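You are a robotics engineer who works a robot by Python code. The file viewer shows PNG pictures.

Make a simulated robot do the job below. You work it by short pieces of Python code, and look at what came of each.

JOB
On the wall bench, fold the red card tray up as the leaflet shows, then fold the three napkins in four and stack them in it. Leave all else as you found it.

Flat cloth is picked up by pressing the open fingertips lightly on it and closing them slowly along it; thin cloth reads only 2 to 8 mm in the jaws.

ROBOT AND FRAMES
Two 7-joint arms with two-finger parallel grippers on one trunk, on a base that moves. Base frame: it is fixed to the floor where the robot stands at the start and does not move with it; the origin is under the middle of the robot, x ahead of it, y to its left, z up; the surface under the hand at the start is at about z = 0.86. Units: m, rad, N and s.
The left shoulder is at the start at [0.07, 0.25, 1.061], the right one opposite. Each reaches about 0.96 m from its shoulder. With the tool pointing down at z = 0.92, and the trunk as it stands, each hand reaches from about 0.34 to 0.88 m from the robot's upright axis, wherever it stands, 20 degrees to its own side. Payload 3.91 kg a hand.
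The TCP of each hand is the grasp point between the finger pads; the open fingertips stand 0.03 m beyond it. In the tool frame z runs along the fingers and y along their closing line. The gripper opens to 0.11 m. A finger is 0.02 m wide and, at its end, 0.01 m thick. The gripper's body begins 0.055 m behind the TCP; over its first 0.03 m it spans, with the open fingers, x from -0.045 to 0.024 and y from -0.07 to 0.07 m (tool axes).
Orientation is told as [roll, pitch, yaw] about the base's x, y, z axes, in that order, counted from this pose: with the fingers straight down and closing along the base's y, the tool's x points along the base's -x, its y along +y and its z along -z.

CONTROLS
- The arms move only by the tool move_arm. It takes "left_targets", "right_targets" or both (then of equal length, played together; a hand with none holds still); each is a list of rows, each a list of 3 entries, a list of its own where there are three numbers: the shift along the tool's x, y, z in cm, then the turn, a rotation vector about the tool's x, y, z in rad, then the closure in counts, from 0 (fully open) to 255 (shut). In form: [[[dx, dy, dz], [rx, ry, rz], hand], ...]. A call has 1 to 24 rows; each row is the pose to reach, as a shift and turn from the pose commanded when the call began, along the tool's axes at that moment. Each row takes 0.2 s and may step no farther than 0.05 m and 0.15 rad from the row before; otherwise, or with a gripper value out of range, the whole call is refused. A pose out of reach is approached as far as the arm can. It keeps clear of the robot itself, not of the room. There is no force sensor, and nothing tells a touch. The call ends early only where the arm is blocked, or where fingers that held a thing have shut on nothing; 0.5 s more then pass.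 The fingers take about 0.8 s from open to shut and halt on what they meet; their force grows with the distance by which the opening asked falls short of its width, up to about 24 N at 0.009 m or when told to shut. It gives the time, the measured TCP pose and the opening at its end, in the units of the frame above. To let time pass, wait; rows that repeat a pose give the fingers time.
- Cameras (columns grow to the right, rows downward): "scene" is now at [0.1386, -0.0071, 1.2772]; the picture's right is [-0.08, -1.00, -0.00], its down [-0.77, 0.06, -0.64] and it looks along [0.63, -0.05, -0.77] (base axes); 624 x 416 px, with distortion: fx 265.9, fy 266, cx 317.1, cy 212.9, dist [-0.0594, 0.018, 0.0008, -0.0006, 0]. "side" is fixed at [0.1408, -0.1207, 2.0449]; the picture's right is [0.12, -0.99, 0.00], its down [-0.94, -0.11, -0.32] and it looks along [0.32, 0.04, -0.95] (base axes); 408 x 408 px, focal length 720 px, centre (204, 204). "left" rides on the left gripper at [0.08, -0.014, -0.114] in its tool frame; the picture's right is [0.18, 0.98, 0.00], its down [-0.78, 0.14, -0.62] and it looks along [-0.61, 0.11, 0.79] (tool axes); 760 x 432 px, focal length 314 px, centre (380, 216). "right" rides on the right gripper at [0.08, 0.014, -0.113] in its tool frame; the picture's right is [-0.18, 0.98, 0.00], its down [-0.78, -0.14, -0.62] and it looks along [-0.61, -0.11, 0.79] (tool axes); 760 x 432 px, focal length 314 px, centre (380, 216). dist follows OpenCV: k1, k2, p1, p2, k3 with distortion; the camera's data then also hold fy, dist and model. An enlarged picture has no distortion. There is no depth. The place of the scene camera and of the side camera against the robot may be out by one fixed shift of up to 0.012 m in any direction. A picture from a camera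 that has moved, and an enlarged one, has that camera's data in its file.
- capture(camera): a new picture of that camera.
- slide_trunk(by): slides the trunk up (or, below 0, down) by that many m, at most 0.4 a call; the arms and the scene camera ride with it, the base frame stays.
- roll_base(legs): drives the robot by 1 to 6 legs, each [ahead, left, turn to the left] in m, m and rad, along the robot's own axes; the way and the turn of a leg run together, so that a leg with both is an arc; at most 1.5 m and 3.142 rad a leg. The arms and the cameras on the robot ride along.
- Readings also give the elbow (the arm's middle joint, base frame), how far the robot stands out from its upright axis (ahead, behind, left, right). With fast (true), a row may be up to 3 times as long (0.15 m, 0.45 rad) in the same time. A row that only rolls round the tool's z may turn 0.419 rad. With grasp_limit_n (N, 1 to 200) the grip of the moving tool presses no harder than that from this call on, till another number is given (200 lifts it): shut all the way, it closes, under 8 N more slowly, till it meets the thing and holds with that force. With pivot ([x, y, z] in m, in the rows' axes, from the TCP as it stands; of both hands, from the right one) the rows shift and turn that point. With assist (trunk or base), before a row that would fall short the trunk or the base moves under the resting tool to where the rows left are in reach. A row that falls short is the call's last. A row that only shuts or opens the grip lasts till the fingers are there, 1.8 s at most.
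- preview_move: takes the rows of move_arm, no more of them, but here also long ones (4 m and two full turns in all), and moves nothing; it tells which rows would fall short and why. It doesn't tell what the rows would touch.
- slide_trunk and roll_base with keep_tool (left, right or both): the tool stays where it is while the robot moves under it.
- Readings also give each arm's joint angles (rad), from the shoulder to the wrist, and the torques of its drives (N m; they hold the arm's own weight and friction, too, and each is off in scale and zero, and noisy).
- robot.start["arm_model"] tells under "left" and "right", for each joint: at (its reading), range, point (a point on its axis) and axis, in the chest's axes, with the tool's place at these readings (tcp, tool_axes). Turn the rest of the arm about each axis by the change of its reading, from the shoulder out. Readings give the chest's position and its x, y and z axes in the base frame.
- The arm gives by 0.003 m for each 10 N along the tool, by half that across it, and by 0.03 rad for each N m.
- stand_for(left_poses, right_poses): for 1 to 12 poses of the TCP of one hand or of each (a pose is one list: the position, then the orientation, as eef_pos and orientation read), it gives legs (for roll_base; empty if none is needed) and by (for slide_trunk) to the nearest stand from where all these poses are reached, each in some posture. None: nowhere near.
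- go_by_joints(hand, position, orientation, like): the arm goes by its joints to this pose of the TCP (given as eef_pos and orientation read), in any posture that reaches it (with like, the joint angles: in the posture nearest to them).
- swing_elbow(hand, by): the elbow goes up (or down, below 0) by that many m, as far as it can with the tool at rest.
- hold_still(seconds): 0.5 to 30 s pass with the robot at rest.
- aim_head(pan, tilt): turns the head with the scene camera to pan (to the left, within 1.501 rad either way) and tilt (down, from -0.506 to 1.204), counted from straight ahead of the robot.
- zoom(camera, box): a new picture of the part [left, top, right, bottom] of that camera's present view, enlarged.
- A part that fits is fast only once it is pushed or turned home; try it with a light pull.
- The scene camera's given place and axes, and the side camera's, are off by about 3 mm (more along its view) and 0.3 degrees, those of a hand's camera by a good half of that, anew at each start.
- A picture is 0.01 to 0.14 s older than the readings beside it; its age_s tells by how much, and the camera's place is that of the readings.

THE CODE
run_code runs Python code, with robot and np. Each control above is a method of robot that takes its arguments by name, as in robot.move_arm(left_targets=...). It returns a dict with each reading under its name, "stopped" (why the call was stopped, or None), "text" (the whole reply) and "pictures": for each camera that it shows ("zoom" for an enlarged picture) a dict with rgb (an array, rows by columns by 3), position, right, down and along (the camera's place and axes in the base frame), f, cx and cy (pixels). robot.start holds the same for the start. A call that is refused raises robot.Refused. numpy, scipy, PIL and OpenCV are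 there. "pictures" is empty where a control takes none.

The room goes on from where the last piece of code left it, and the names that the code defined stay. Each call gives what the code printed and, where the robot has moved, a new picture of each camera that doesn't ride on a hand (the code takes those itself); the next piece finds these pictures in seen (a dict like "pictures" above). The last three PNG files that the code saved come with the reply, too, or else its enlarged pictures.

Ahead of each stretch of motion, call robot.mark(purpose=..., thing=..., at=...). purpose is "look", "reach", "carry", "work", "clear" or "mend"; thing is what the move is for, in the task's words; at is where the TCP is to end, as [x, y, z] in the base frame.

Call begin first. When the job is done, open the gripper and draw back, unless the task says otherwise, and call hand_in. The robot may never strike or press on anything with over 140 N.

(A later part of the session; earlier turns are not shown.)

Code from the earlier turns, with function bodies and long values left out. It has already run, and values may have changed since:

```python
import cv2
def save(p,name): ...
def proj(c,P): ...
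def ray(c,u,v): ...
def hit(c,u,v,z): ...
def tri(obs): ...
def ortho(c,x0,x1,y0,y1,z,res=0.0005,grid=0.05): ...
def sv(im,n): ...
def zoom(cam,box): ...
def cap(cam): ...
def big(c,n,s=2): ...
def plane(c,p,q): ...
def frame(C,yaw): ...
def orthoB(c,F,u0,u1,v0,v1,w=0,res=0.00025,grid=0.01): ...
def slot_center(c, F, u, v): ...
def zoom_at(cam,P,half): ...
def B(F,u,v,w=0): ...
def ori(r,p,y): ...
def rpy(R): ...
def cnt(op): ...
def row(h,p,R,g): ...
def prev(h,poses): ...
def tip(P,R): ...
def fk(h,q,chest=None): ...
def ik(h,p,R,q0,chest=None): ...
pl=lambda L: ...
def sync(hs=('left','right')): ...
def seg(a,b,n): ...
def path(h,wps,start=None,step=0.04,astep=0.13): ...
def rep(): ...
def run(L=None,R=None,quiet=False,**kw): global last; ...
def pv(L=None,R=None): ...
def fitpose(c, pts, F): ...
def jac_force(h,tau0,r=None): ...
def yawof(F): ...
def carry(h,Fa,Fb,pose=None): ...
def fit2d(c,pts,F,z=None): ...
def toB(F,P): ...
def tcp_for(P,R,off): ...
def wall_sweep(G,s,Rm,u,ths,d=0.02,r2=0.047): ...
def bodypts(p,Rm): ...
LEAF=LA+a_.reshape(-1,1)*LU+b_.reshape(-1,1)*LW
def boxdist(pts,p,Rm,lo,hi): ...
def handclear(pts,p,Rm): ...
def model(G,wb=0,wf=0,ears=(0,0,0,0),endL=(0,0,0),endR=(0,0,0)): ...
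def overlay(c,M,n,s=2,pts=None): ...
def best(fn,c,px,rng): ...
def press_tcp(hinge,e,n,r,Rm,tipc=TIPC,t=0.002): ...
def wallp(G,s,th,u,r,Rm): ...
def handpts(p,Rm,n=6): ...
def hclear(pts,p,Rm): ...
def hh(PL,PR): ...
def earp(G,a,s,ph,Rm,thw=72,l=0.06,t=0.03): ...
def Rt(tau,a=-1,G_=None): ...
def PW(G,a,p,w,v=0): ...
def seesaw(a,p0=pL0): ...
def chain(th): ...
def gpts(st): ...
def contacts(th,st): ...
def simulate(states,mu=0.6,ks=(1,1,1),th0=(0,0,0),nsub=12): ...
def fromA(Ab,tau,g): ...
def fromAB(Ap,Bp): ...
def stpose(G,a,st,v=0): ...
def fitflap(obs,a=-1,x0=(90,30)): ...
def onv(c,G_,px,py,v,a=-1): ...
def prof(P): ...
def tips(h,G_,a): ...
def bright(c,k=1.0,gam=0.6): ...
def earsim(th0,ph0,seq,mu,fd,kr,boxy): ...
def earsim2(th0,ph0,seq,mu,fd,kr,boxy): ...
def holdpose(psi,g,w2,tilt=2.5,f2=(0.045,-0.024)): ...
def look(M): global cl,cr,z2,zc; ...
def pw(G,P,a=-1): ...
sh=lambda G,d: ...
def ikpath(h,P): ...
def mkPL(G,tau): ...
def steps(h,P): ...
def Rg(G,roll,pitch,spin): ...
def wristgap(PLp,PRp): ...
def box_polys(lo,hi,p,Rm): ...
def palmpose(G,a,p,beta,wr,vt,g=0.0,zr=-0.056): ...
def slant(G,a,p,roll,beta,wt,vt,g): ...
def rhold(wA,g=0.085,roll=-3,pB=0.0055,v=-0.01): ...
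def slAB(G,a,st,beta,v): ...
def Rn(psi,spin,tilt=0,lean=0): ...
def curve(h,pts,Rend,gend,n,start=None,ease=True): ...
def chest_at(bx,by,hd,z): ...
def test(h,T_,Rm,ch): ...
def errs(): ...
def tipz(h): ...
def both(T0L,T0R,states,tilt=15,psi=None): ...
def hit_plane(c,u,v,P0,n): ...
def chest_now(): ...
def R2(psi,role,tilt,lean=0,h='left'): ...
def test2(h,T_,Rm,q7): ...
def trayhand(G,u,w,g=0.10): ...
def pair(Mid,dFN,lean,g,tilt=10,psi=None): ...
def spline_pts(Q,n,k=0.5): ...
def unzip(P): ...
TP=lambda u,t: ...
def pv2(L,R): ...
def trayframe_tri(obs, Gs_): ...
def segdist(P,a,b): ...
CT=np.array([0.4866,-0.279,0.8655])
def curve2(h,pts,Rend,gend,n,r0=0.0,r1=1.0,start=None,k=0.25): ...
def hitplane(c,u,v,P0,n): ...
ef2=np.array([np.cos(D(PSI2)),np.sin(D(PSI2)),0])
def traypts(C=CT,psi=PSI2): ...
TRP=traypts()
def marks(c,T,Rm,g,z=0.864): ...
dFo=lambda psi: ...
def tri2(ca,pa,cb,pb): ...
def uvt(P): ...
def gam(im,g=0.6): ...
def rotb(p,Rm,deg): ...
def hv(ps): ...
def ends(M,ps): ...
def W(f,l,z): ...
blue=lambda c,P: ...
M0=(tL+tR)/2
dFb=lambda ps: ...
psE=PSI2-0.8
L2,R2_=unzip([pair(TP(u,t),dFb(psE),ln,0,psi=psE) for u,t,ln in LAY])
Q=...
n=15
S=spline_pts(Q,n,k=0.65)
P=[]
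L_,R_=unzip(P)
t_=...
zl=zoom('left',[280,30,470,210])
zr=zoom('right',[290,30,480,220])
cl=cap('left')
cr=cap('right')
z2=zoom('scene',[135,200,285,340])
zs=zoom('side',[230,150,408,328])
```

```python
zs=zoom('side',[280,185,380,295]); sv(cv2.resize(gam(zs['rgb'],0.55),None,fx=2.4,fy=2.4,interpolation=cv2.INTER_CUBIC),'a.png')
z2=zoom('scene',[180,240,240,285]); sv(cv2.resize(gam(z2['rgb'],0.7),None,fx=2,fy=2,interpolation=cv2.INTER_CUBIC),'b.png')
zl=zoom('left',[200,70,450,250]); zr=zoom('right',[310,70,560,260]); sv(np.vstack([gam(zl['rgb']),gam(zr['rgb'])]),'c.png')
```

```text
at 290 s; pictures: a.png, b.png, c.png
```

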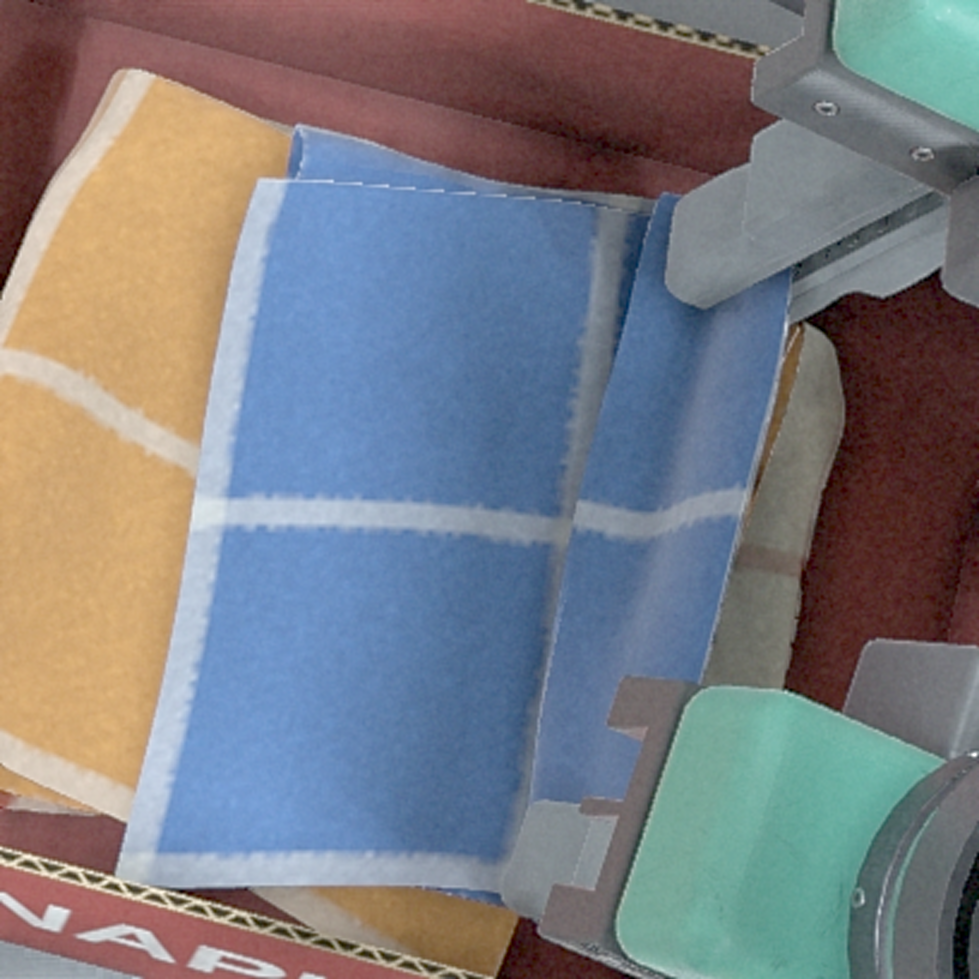

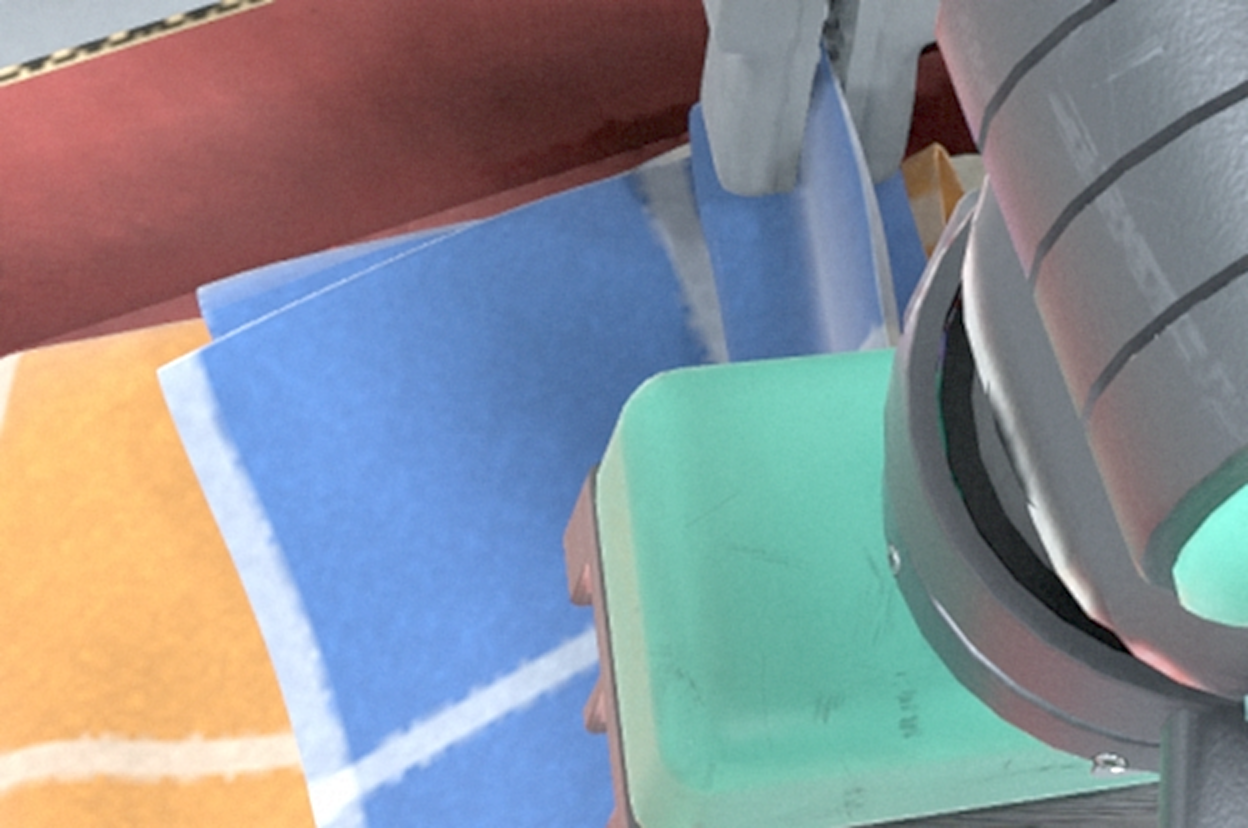

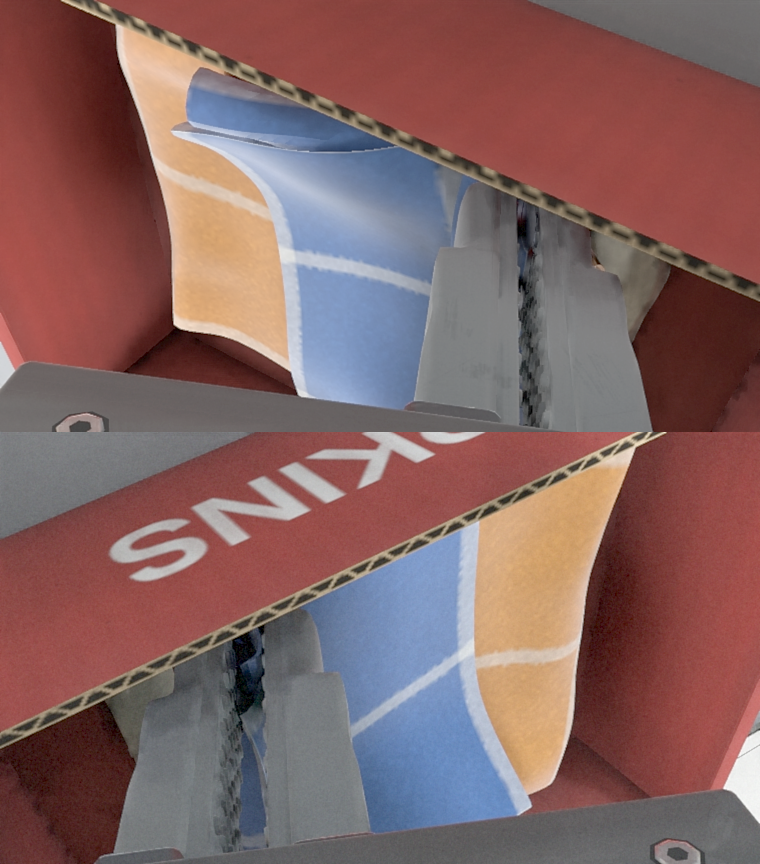

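```python
UPW=[(-0.038,0.050,23),(-0.026,0.078,19),(-0.008,0.106,15),(0.016,0.131,11),(0.042,0.145,9),(0.061,0.143,9),(0.068,0.132,10),(0.068,0.121,12)]
L_,R_=unzip([pair(TP(u,t),dFb(psE),ln,0,psi=psE) for u,t,ln in UPW])
t_=robot.preview_move(left_targets=[row('left',p,Rm,255) for p,Rm,g in L_],right_targets=[row('right',p,Rm,255) for p,Rm,g in R_])['text']; print(t_,steps('left',L_),steps('right',R_))
if 'every row' in t_:
    robot.mark(purpose='mend',thing='blue napkin (pleat from laying)',at=[float(v) for v in L_[-1][0]])
    run(L=L_,R=R_)
cl=cap('left'); cr=cap('right')
zl=zoom('left',[280,30,470,210]); zr=zoom('right',[290,30,480,220]); sv(np.vstack([gam(zl['rgb']),gam(zr['rgb'])]),'a.png')
zs=zoom('side',[230,150,408,328]); big(zs,'b.png',2)
z2=zoom('scene',[135,230,255,335]); sv(cv2.resize(gam(z2['rgb'],0.7),None,fx=2,fy=2,interpolation=cv2.INTER_CUBIC),'c.png')
```

```text
every row is in reach (np.float64(0.036), 0.07) (np.float64(0.036), 0.07)
["left joints allow a turn about the tool's z of: [4.014, -1.92]", "right joints allow a turn about the tool's z of: [3.491, -1.745]"]
left [ 0.5608 -0.2243  1.016 ] err mm [-0.1  2.5  0.6] rpy [-11.9  -9.9 172.7] aerr 0.3 open 0.003
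    q [ 1.82  0.6  -2.16  1.77 -1.37  1.36  1.12] tau [22.1  0.4  8.  -3.1 -0.4 -0.2 -0.1]
right [ 0.4316 -0.2072  1.0158] err mm [1.2 1.6 0.4] rpy [ 11.8 -10.2 -11.5] aerr 0.59 open 0.0069
    q [ 1.33 -0.09 -1.62  1.74 -2.04  1.43 -1.32] tau [25.4 -5.   7.7  4.1  0.3 -0.2  0. ]
t 292.3 stopped None chest [-0.0126, -0.3255, 1.2944]
at 293 s; pictures: scene, side, a.png, b.png, c.png
```

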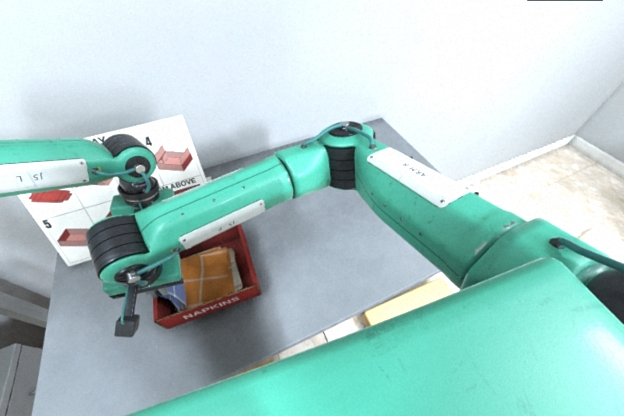

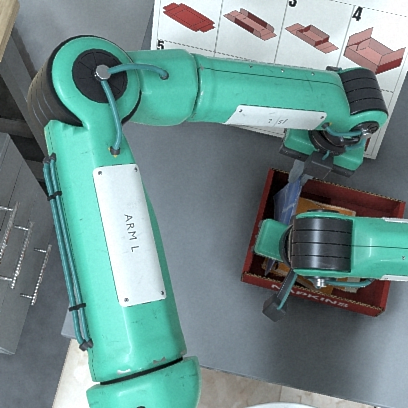

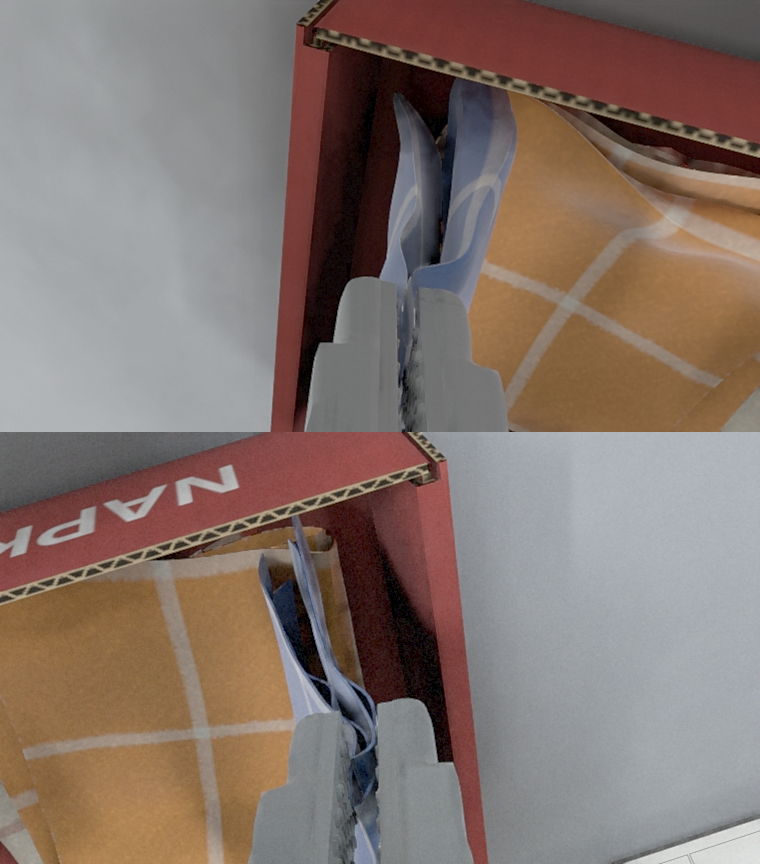

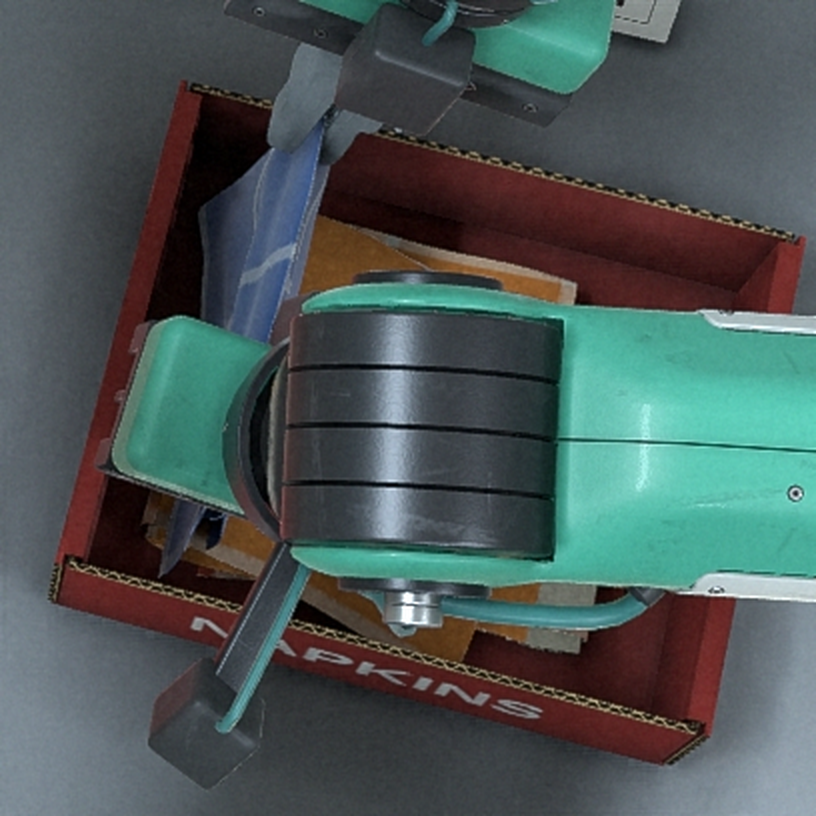

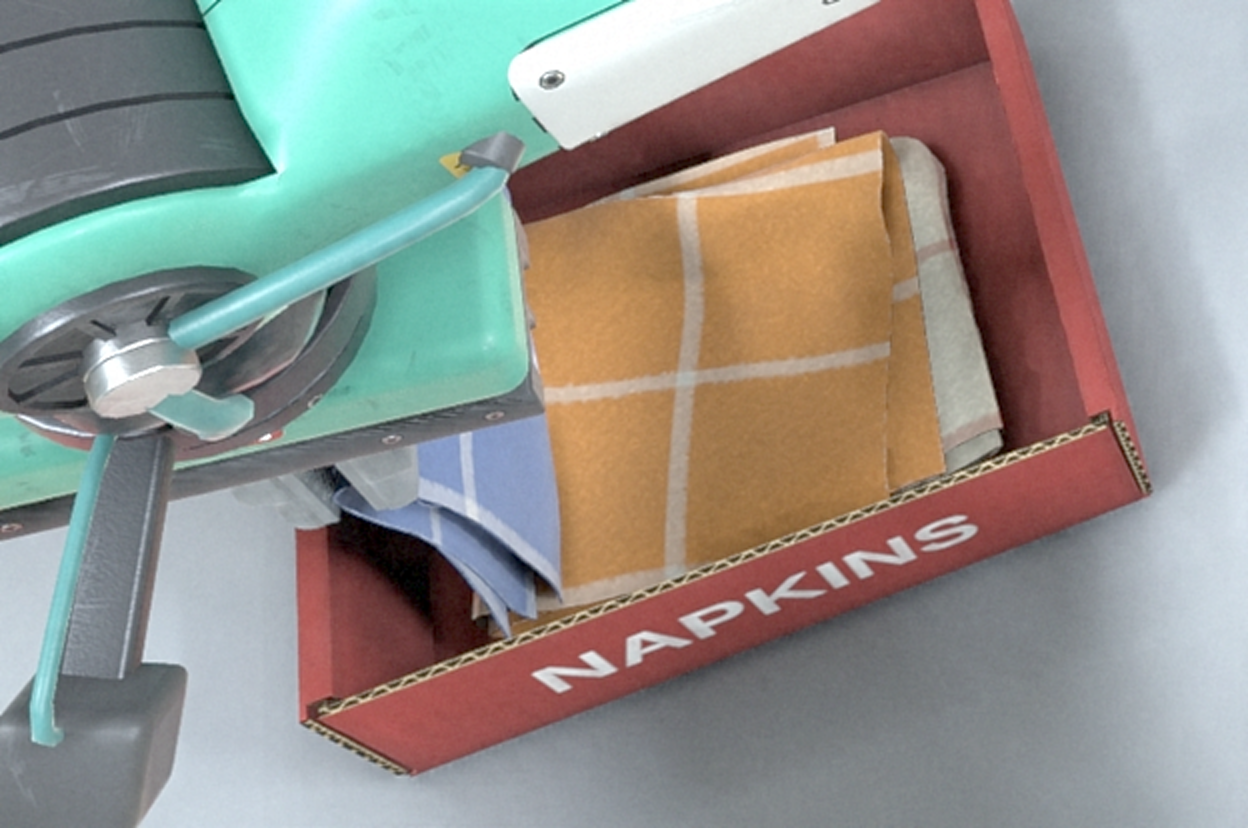

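```python
LAY=[(0.056,0.113,14),(0.040,0.102,16),(0.022,0.088,18),(0.003,0.071,20),(-0.015,0.055,22),(-0.030,0.041,24),(-0.040,0.032,25),(-0.045,0.028,25)]
L2,R2_=unzip([pair(TP(u,t),dFb(psE),ln,0,psi=psE) for u,t,ln in LAY])
print(min(handclear(TRP,p,Rm) for p,Rm,g in L2+R2_))
robot.mark(purpose='mend',thing='blue napkin (lay it again, flat)',at=[float(v) for v in L2[-1][0]])
run(L=L2,R=R2_)
zs=zoom('side',[265,170,390,310]); sv(cv2.resize(gam(zs['rgb'],0.55),None,fx=2.4,fy=2.4,interpolation=cv2.INTER_CUBIC),'a.png')
z2=zoom('scene',[160,235,250,320]); sv(cv2.resize(gam(z2['rgb'],0.7),None,fx=2,fy=2,interpolation=cv2.INTER_CUBIC),'b.png')
zl=zoom('left',[200,70,450,250]); zr=zoom('right',[310,70,560,260]); sv(np.vstack([gam(zl['rgb']),gam(zr['rgb'])]),'c.png')
```

```text
0.018034208344871974
["left joints allow a turn about the tool's z of: [4.189, -1.745]", "right joints allow a turn about the tool's z of: [5.236, -2.967]"]
left [ 0.5437 -0.3435  0.9207] err mm [0.5 1.3 0.4] rpy [-25.   -9.2 175.1] aerr 0.42 open 0.003
    q [ 1.61  0.18 -2.19  1.46 -1.4   1.43  1.3 ] tau [25.8  3.   7.8 -2.5 -0.2 -0.1 -0. ]
right [ 0.4136 -0.3261  0.9203] err mm [0.9 0.8 0. ] rpy [ 25.4  -9.  -13.8] aerr 0.25 open 0.0069
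    q [ 1.13  0.33 -1.7   1.98 -2.31  1.09 -1.38] tau [23.5 -2.1  6.6  6.4  0.1 -0.4  0. ]
t 294.9 stopped None chest [-0.0129, -0.3268, 1.295]
at 295 s; pictures: scene, side, a.png, b.png, c.png
```

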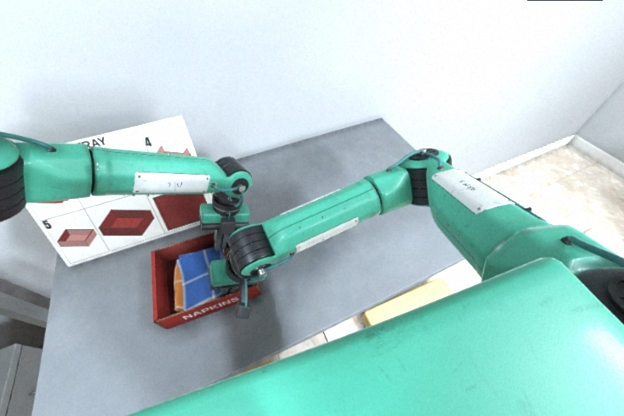

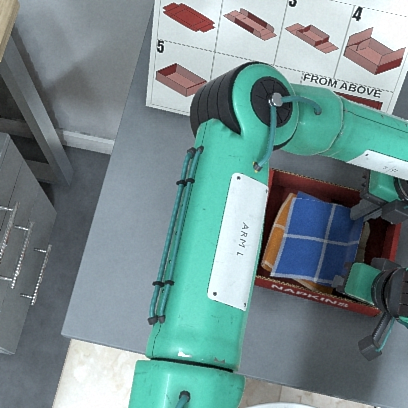

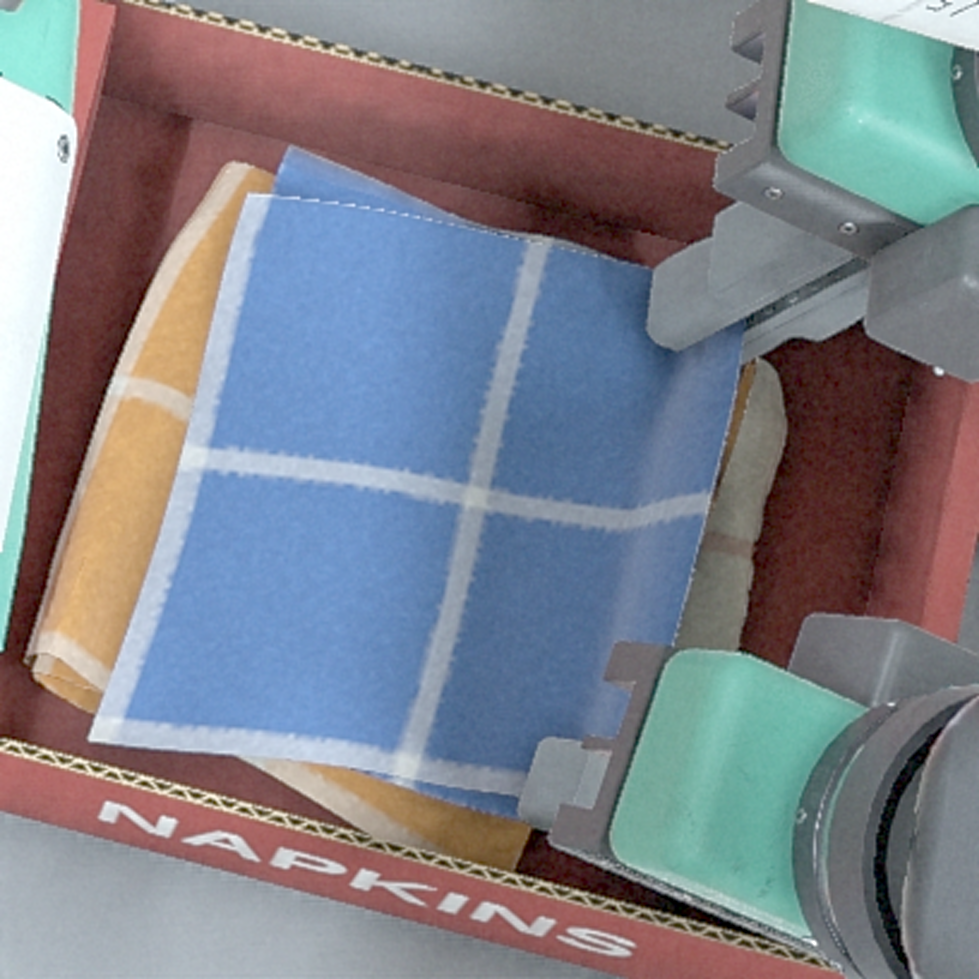

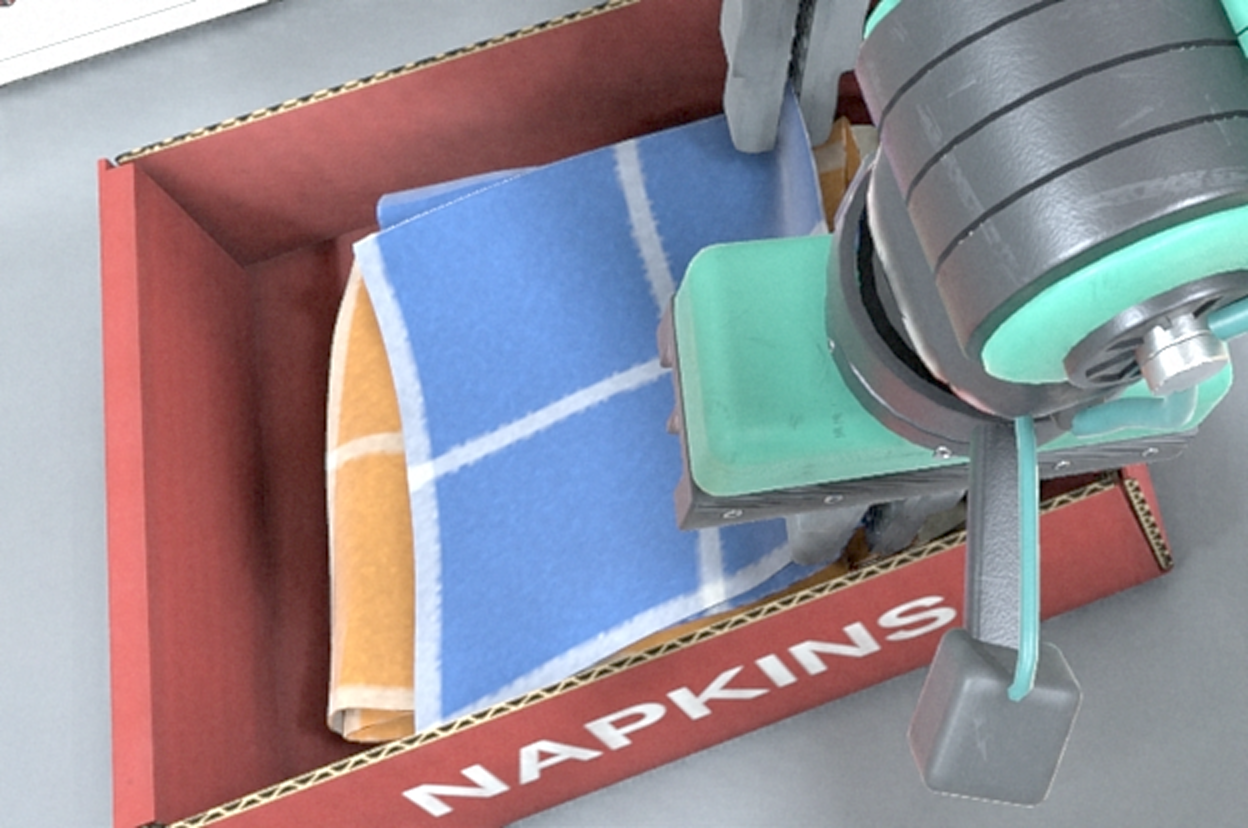

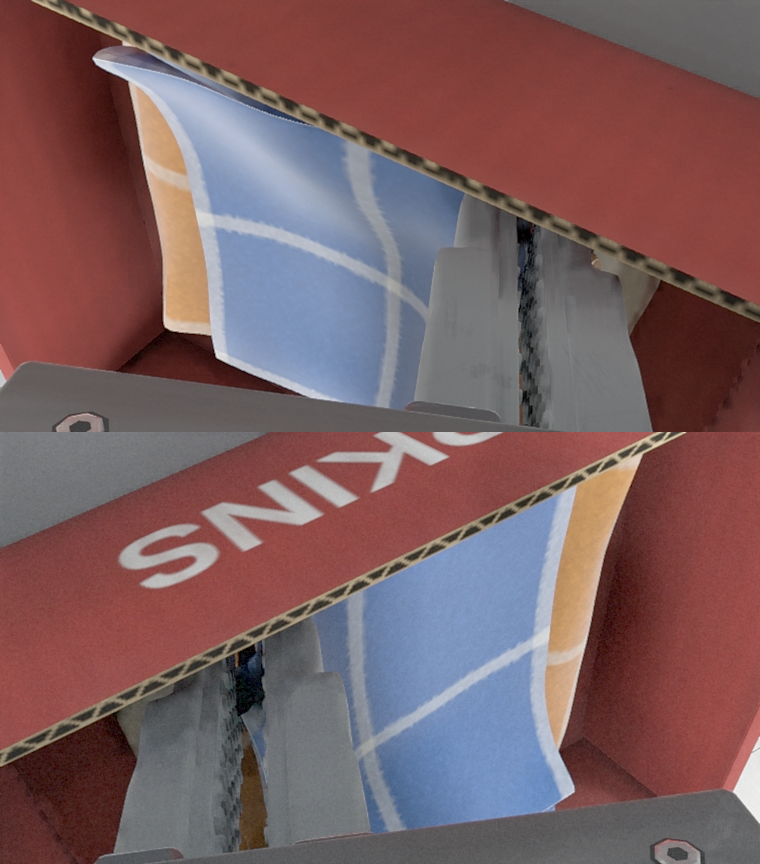

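```python
REL=[(-0.045,0.029,25,0.014),(-0.047,0.034,25,0.018),(-0.053,0.050,24,0.019),(-0.058,0.072,21,0.02),(-0.060,0.097,15,0.026),(-0.060,0.124,8,0.036)]
L_,R_=unzip([pair(TP(u,t),dFb(psE),ln,g,psi=psE) for u,t,ln,g in REL])
robot.mark(purpose='clear',thing='blue napkin',at=[float(v) for v in L_[-1][0]])
run(L=L_,R=R_)
cl=cap('left'); cr=cap('right'); sv(np.vstack([gam(cl['rgb'],0.75),gam(cr['rgb'],0.75)]),'c.png')
z2=zoom('scene',[135,200,285,340]); big(z2,'a.png',2)
zs=zoom('side',[230,150,408,328]); big(zs,'b.png',2)
```

```text
["left joints allow a turn about the tool's z of: [4.189, -1.92]", "right joints allow a turn about the tool's z of: [4.712, -1.745]"]
left [ 0.5434 -0.3501  1.019 ] err mm [1.1 1.3 0.2] rpy [ -7.9  -9.9 172.1] aerr 0.22 open 0.0354
    q [ 1.74  0.37 -2.04  1.65 -1.3   1.34  1.23] tau [23.9  0.8  8.6 -2.7  0.3 -0.  -0.1]
right [ 0.4127 -0.3333  1.0188] err mm [0.9 0.1 0. ] rpy [  8.1  -9.8 -10.9] aerr 0.27 open 0.0357
    q [ 1.37  0.2  -1.64  2.01 -2.    1.46 -1.34] tau [26.8 -1.5  7.7  3.  -0.3 -0.1  0. ]
t 296.8 stopped None chest [-0.0126, -0.3271, 1.2953]
at 297 s; pictures: scene, side, c.png, a.png, b.png
```

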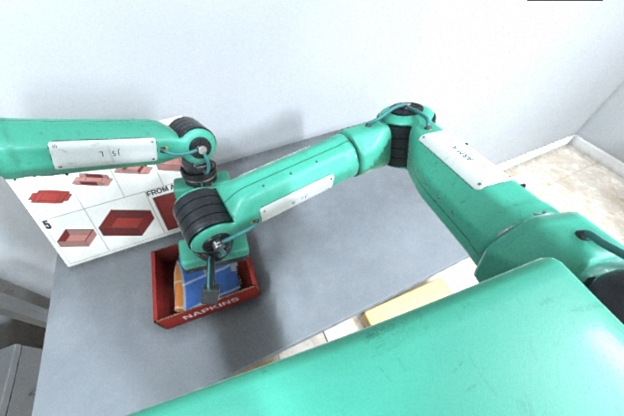

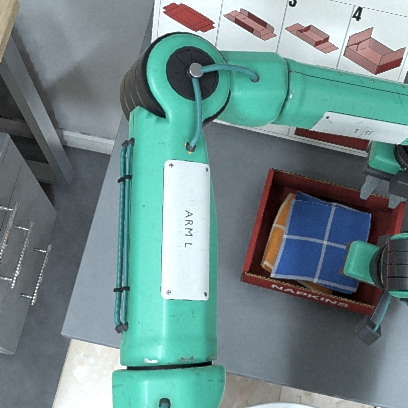

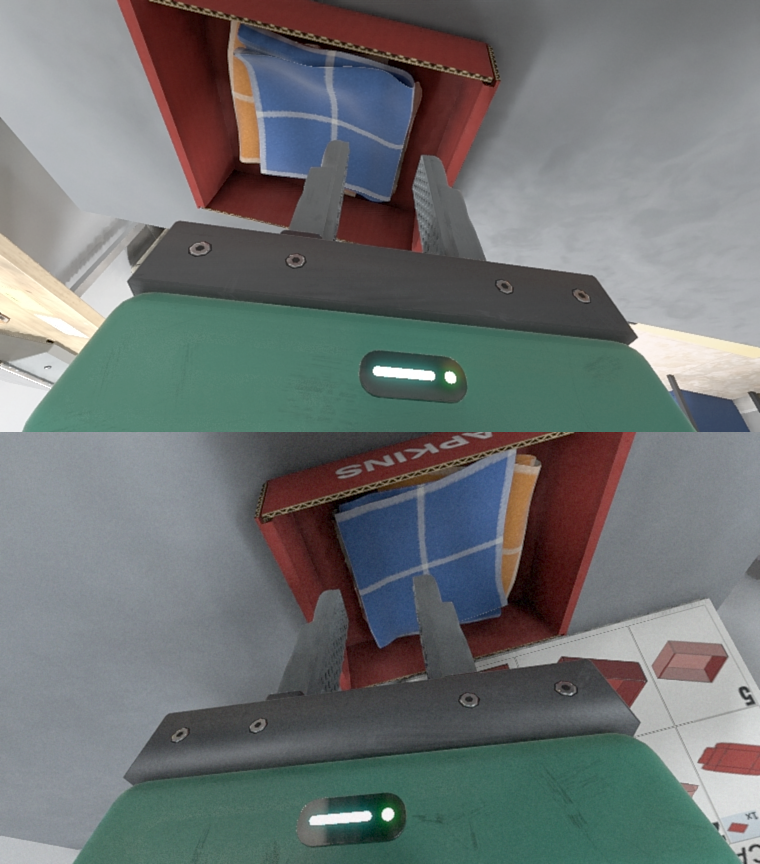

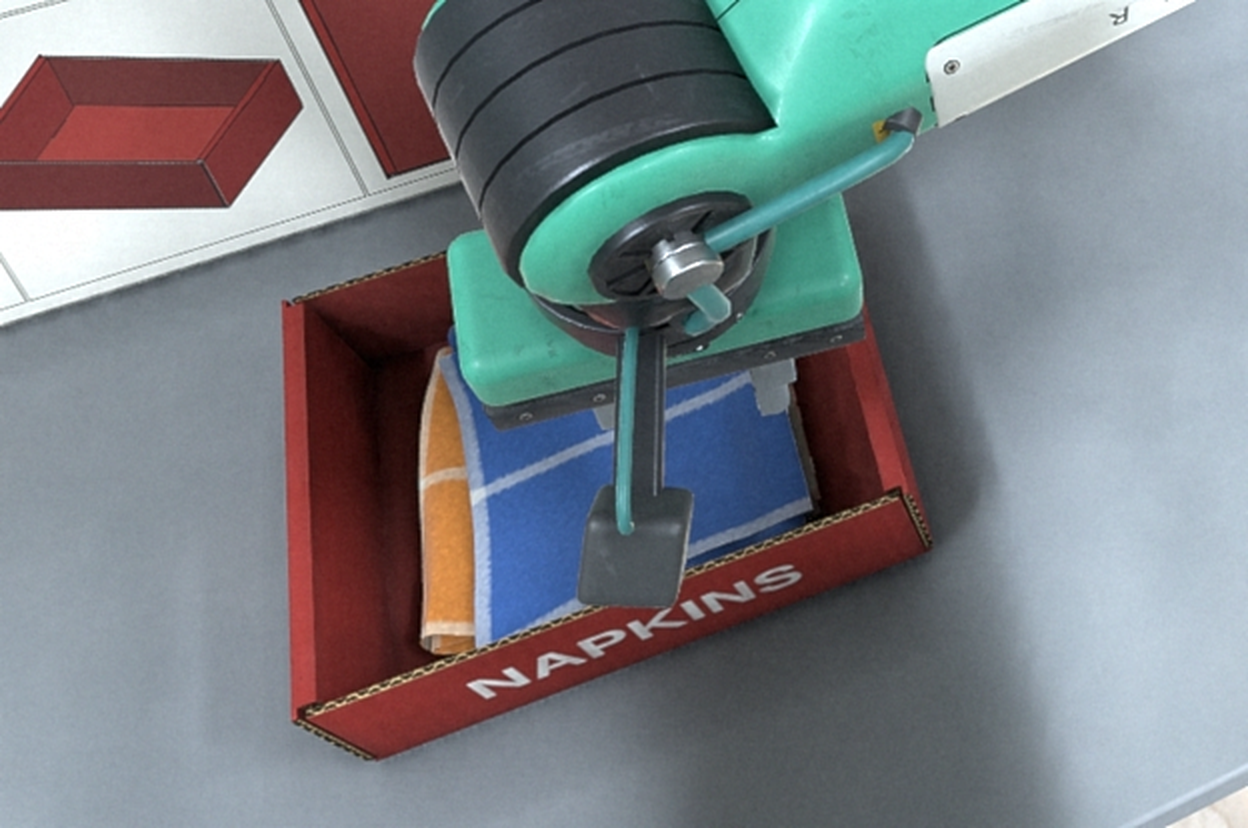

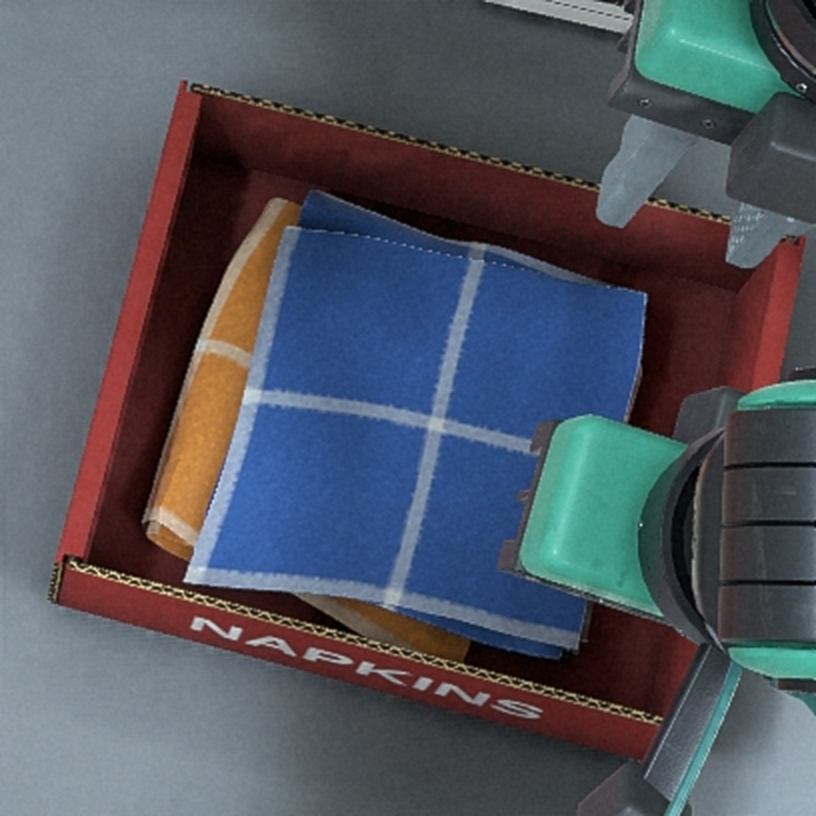

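```python
for nm,ps,c,pc in [('farL top',(287,227),cl,(235,53)),('farL top',(287,227),cr,(507,171)),('farL low',(314,189),cl,(240,22)),('farR',(647,293),cl,(415,83)),('farR',(647,293),cr,(381,214)),('nearL',(184,583),cr,(517,18)),('nearL',(184,583),cl,(260,173)),('nearR',(578,647),cr,(335,85)),('cross',(436,425),cl,(334,121)),('cross',(436,425),cr,(424,131)),('farMid',(477,258),cl,(329,67))]:
    P,e=tri2(zs,(ps[0]/2,ps[1]/2),c,pc); print(nm,uvt(P),round(e,4))
print(uvt(tri2(cl,(235,53),cr,(507,171))[0]),uvt(tri2(cl,(415,83),cr,(381,214))[0]),uvt(tri2(cl,(334,121),cr,(424,131))[0]))
zl=zoom('left',[190,0,470,220]); zr=zoom('right',[300,0,580,230]); sv(cv2.resize(np.vstack([gam(zl['rgb']),gam(zr['rgb'])]),None,fx=1.4,fy=1.4,interpolation=cv2.INTER_CUBIC),'a.png')
```

```text
farL top [0.0656 0.0577 0.0309] 0.0016
farL top [0.0637 0.0596 0.0275] 0.0032
farL low [0.0598 0.0772 0.0264] 0.0035
farR [-0.0668  0.067   0.0305] 0.0022
farR [-0.0686  0.065   0.0363] 0.003
nearL [ 0.0686 -0.0723  0.0025] 0.0074
nearL [ 0.0716 -0.0769  0.0096] 0.004
nearR [-0.0744 -0.0633  0.0146] 0.0059
cross [-0.0049  0.0057  0.0061] 0.0028
cross [-0.0085  0.0095 -0.0033] 0.0036
farMid [-0.0043  0.0639  0.0311] 0.0017
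[0.0635 0.0587 0.0311] [-0.0679  0.0685  0.0335] [-0.0074  0.0059  0.0049]
at 297 s; pictures: a.png
```

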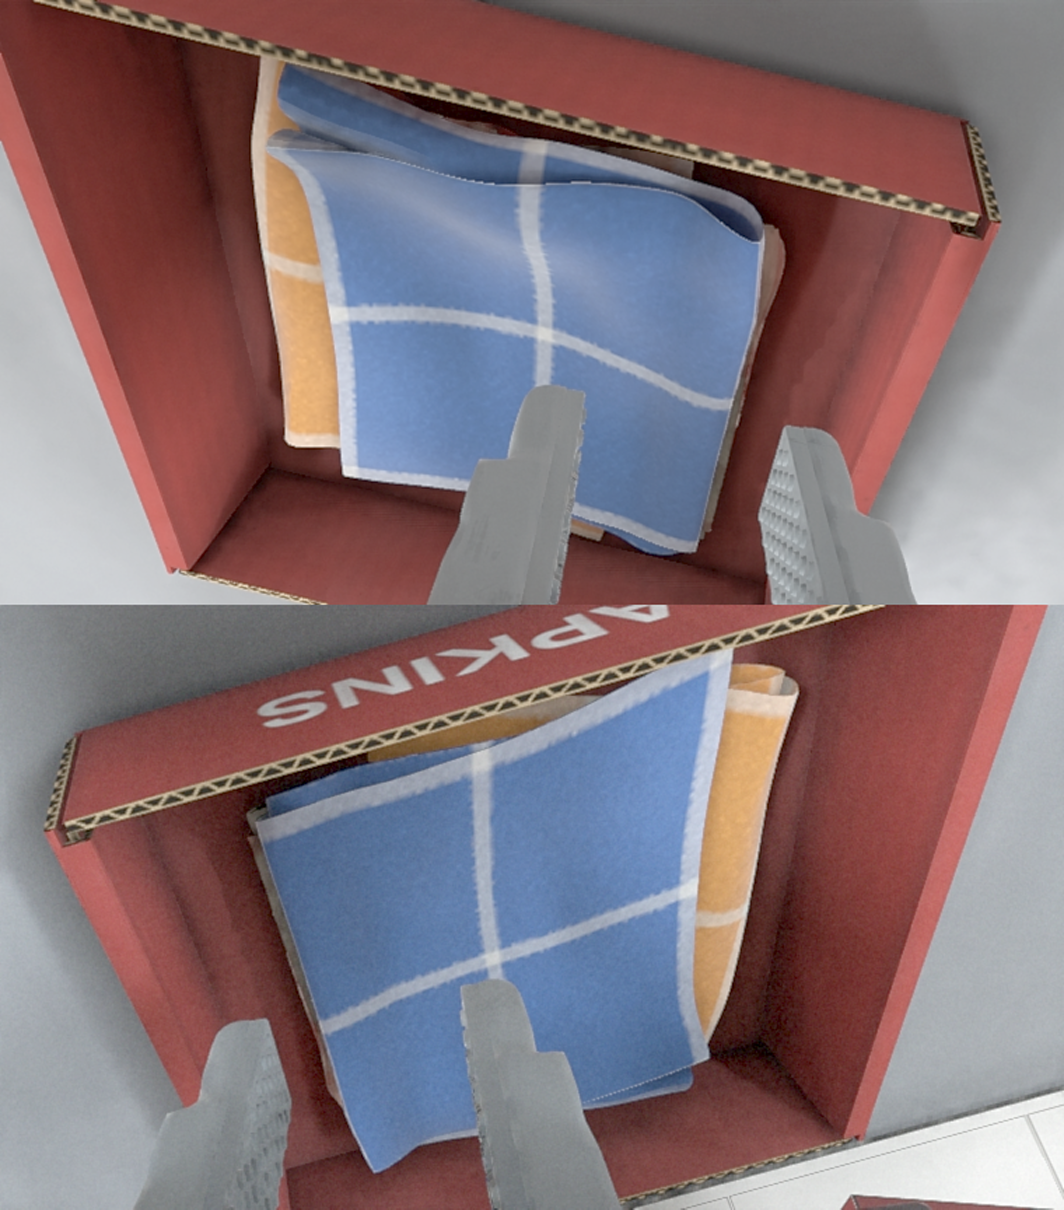

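```python
RLe=R2(-10,'far',8,0); RRe=R2(-12,'near',6,0)
n=12
L_=curve('left',[np.array([0.550,-0.29,1.085]),np.array([0.535,-0.16,1.135]),np.array([0.50,-0.04,1.15])],RLe,0,n)
R_=curve('right',[np.array([0.395,-0.39,1.08]),np.array([0.372,-0.50,1.125]),np.array([0.35,-0.61,1.14])],RRe,0,n)
print(steps('left',L_),steps('right',R_),hh(L_,R_),[round(float(handclear(LEAF,p,Rm)),3) for p,Rm,g in L_])
t_=robot.preview_move(left_targets=[row('left',p,Rm,255) for p,Rm,g in L_],right_targets=[row('right',p,Rm,255) for p,Rm,g in R_])['text']; print(t_)
if 'every row' in t_ and hh(L_,R_).min()>0.035 and min(handclear(LEAF,p,Rm) for p,Rm,g in L_)>0.05:
    robot.mark(purpose='clear',thing='tray with napkins',at=[float(v) for v in L_[-1][0]])
    run(L=L_,R=R_)
    z2=zoom('scene',[135,205,280,340]); big(z2,'a.png',2)
    zs=zoom('side',[230,150,408,328]); big(zs,'b.png',2)
    big(cap('scene'),'c.png',2)
```

```text
(np.float64(0.038), 0.012) (np.float64(0.034), 0.013) [0.064 0.065 0.065 0.063 0.085 0.137 0.199 0.26  0.316 0.365 0.408 0.447] [0.118, 0.127, 0.138, 0.15, 0.164, 0.178, 0.193, 0.207, 0.22, 0.231, 0.241, 0.251]
every row is in reach
["left joints allow a turn about the tool's z of: [3.665, -2.269]", "right joints allow a turn about the tool's z of: [4.712, -1.222]"]
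left [ 0.4999 -0.0391  1.1503] err mm [-0.1  0.9  0.3] rpy [  0.   -8.  170.1] aerr 0.11 open 0.1099
    q [ 2.09  1.28 -2.04  2.08 -1.33  1.62  0.8 ] tau [11.6 -6.6  8.8 -1.5  0.3 -0.1 -0. ]
right [ 0.3507 -0.6081  1.1403] err mm [0.7 1.9 0.3] rpy [ -0.1  -6.  -11.7] aerr 0.32 open 0.1099
    q [ 1.55  0.95 -1.42  2.37 -1.6   1.66 -1.73] tau [21.1 -0.2  6.3 -0.2 -0.   0.   0. ]
t 300.4 stopped None chest [-0.0143, -0.3255, 1.2953]
at 300 s; pictures: scene, side, a.png, b.png, c.png
```

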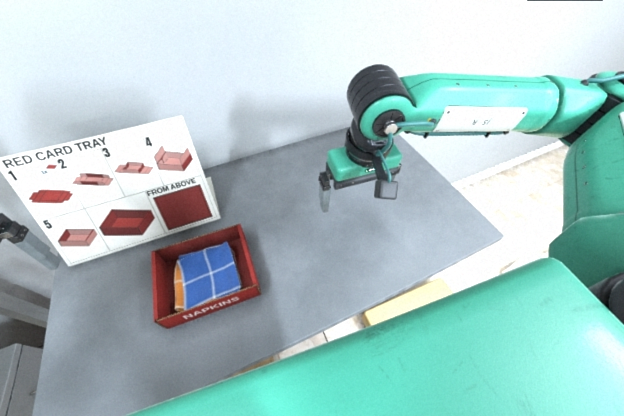

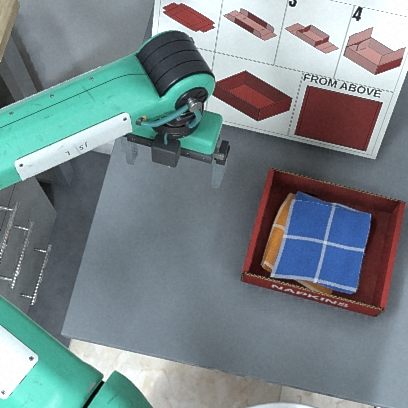

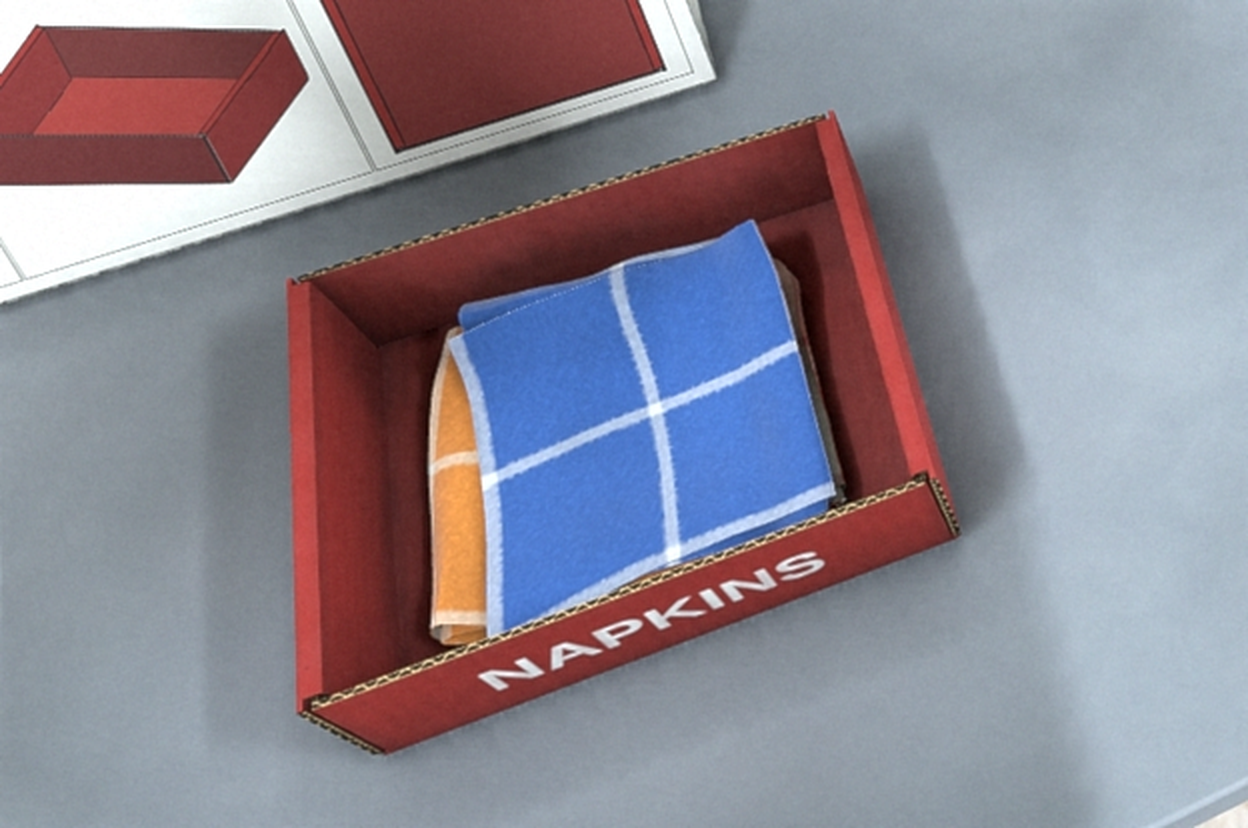

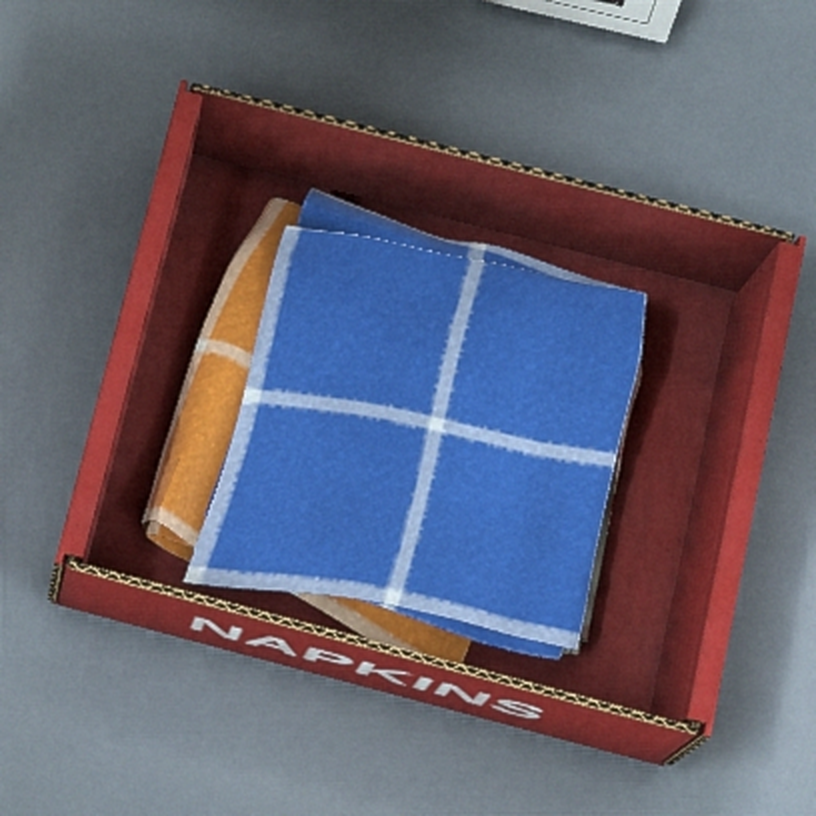

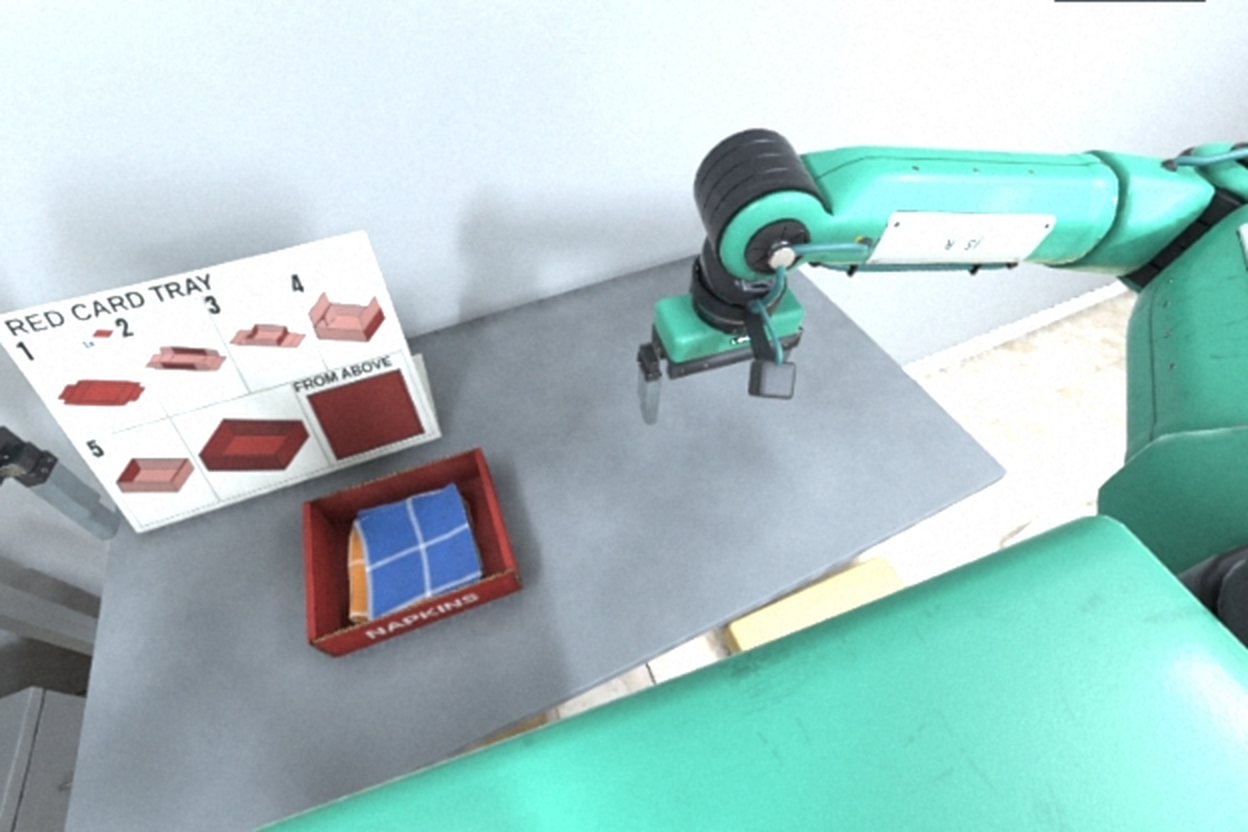

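```python
s0=robot.start['pictures']['side']['rgb']; s1=cap('side')['rgb']
sv(cv2.resize(np.hstack([s0,s1]),None,fx=1.8,fy=1.8,interpolation=cv2.INTER_CUBIC),'a.png')
za=zoom('scene',[145,240,205,335]); zb=zoom('side',[350,195,408,320])
sv(np.hstack([gam(za['rgb'],0.55),cv2.resize(gam(zb['rgb'],0.5),(416,416))]),'b.png')
```

```text
Traceback (most recent call last):
  File "code199", line 5, in <module>
    sv(np.hstack([gam(za['rgb'],0.55),cv2.resize(gam(zb['rgb'],0.5),(416,416))]),'b.png')
       ~~~~~~~~~^^^^^^^^^^^^^^^^^^^^^^^^^^^^^^^^^^^^^^^^^^^^^^^^^^^^^^^^^^^^^^^^
ValueError: all the input array dimensions except for the concatenation axis must match exactly, but along dimension 0, the array at index 0 has size 414 and the array at index 1 has size 416
at 300 s; pictures: a.png
```

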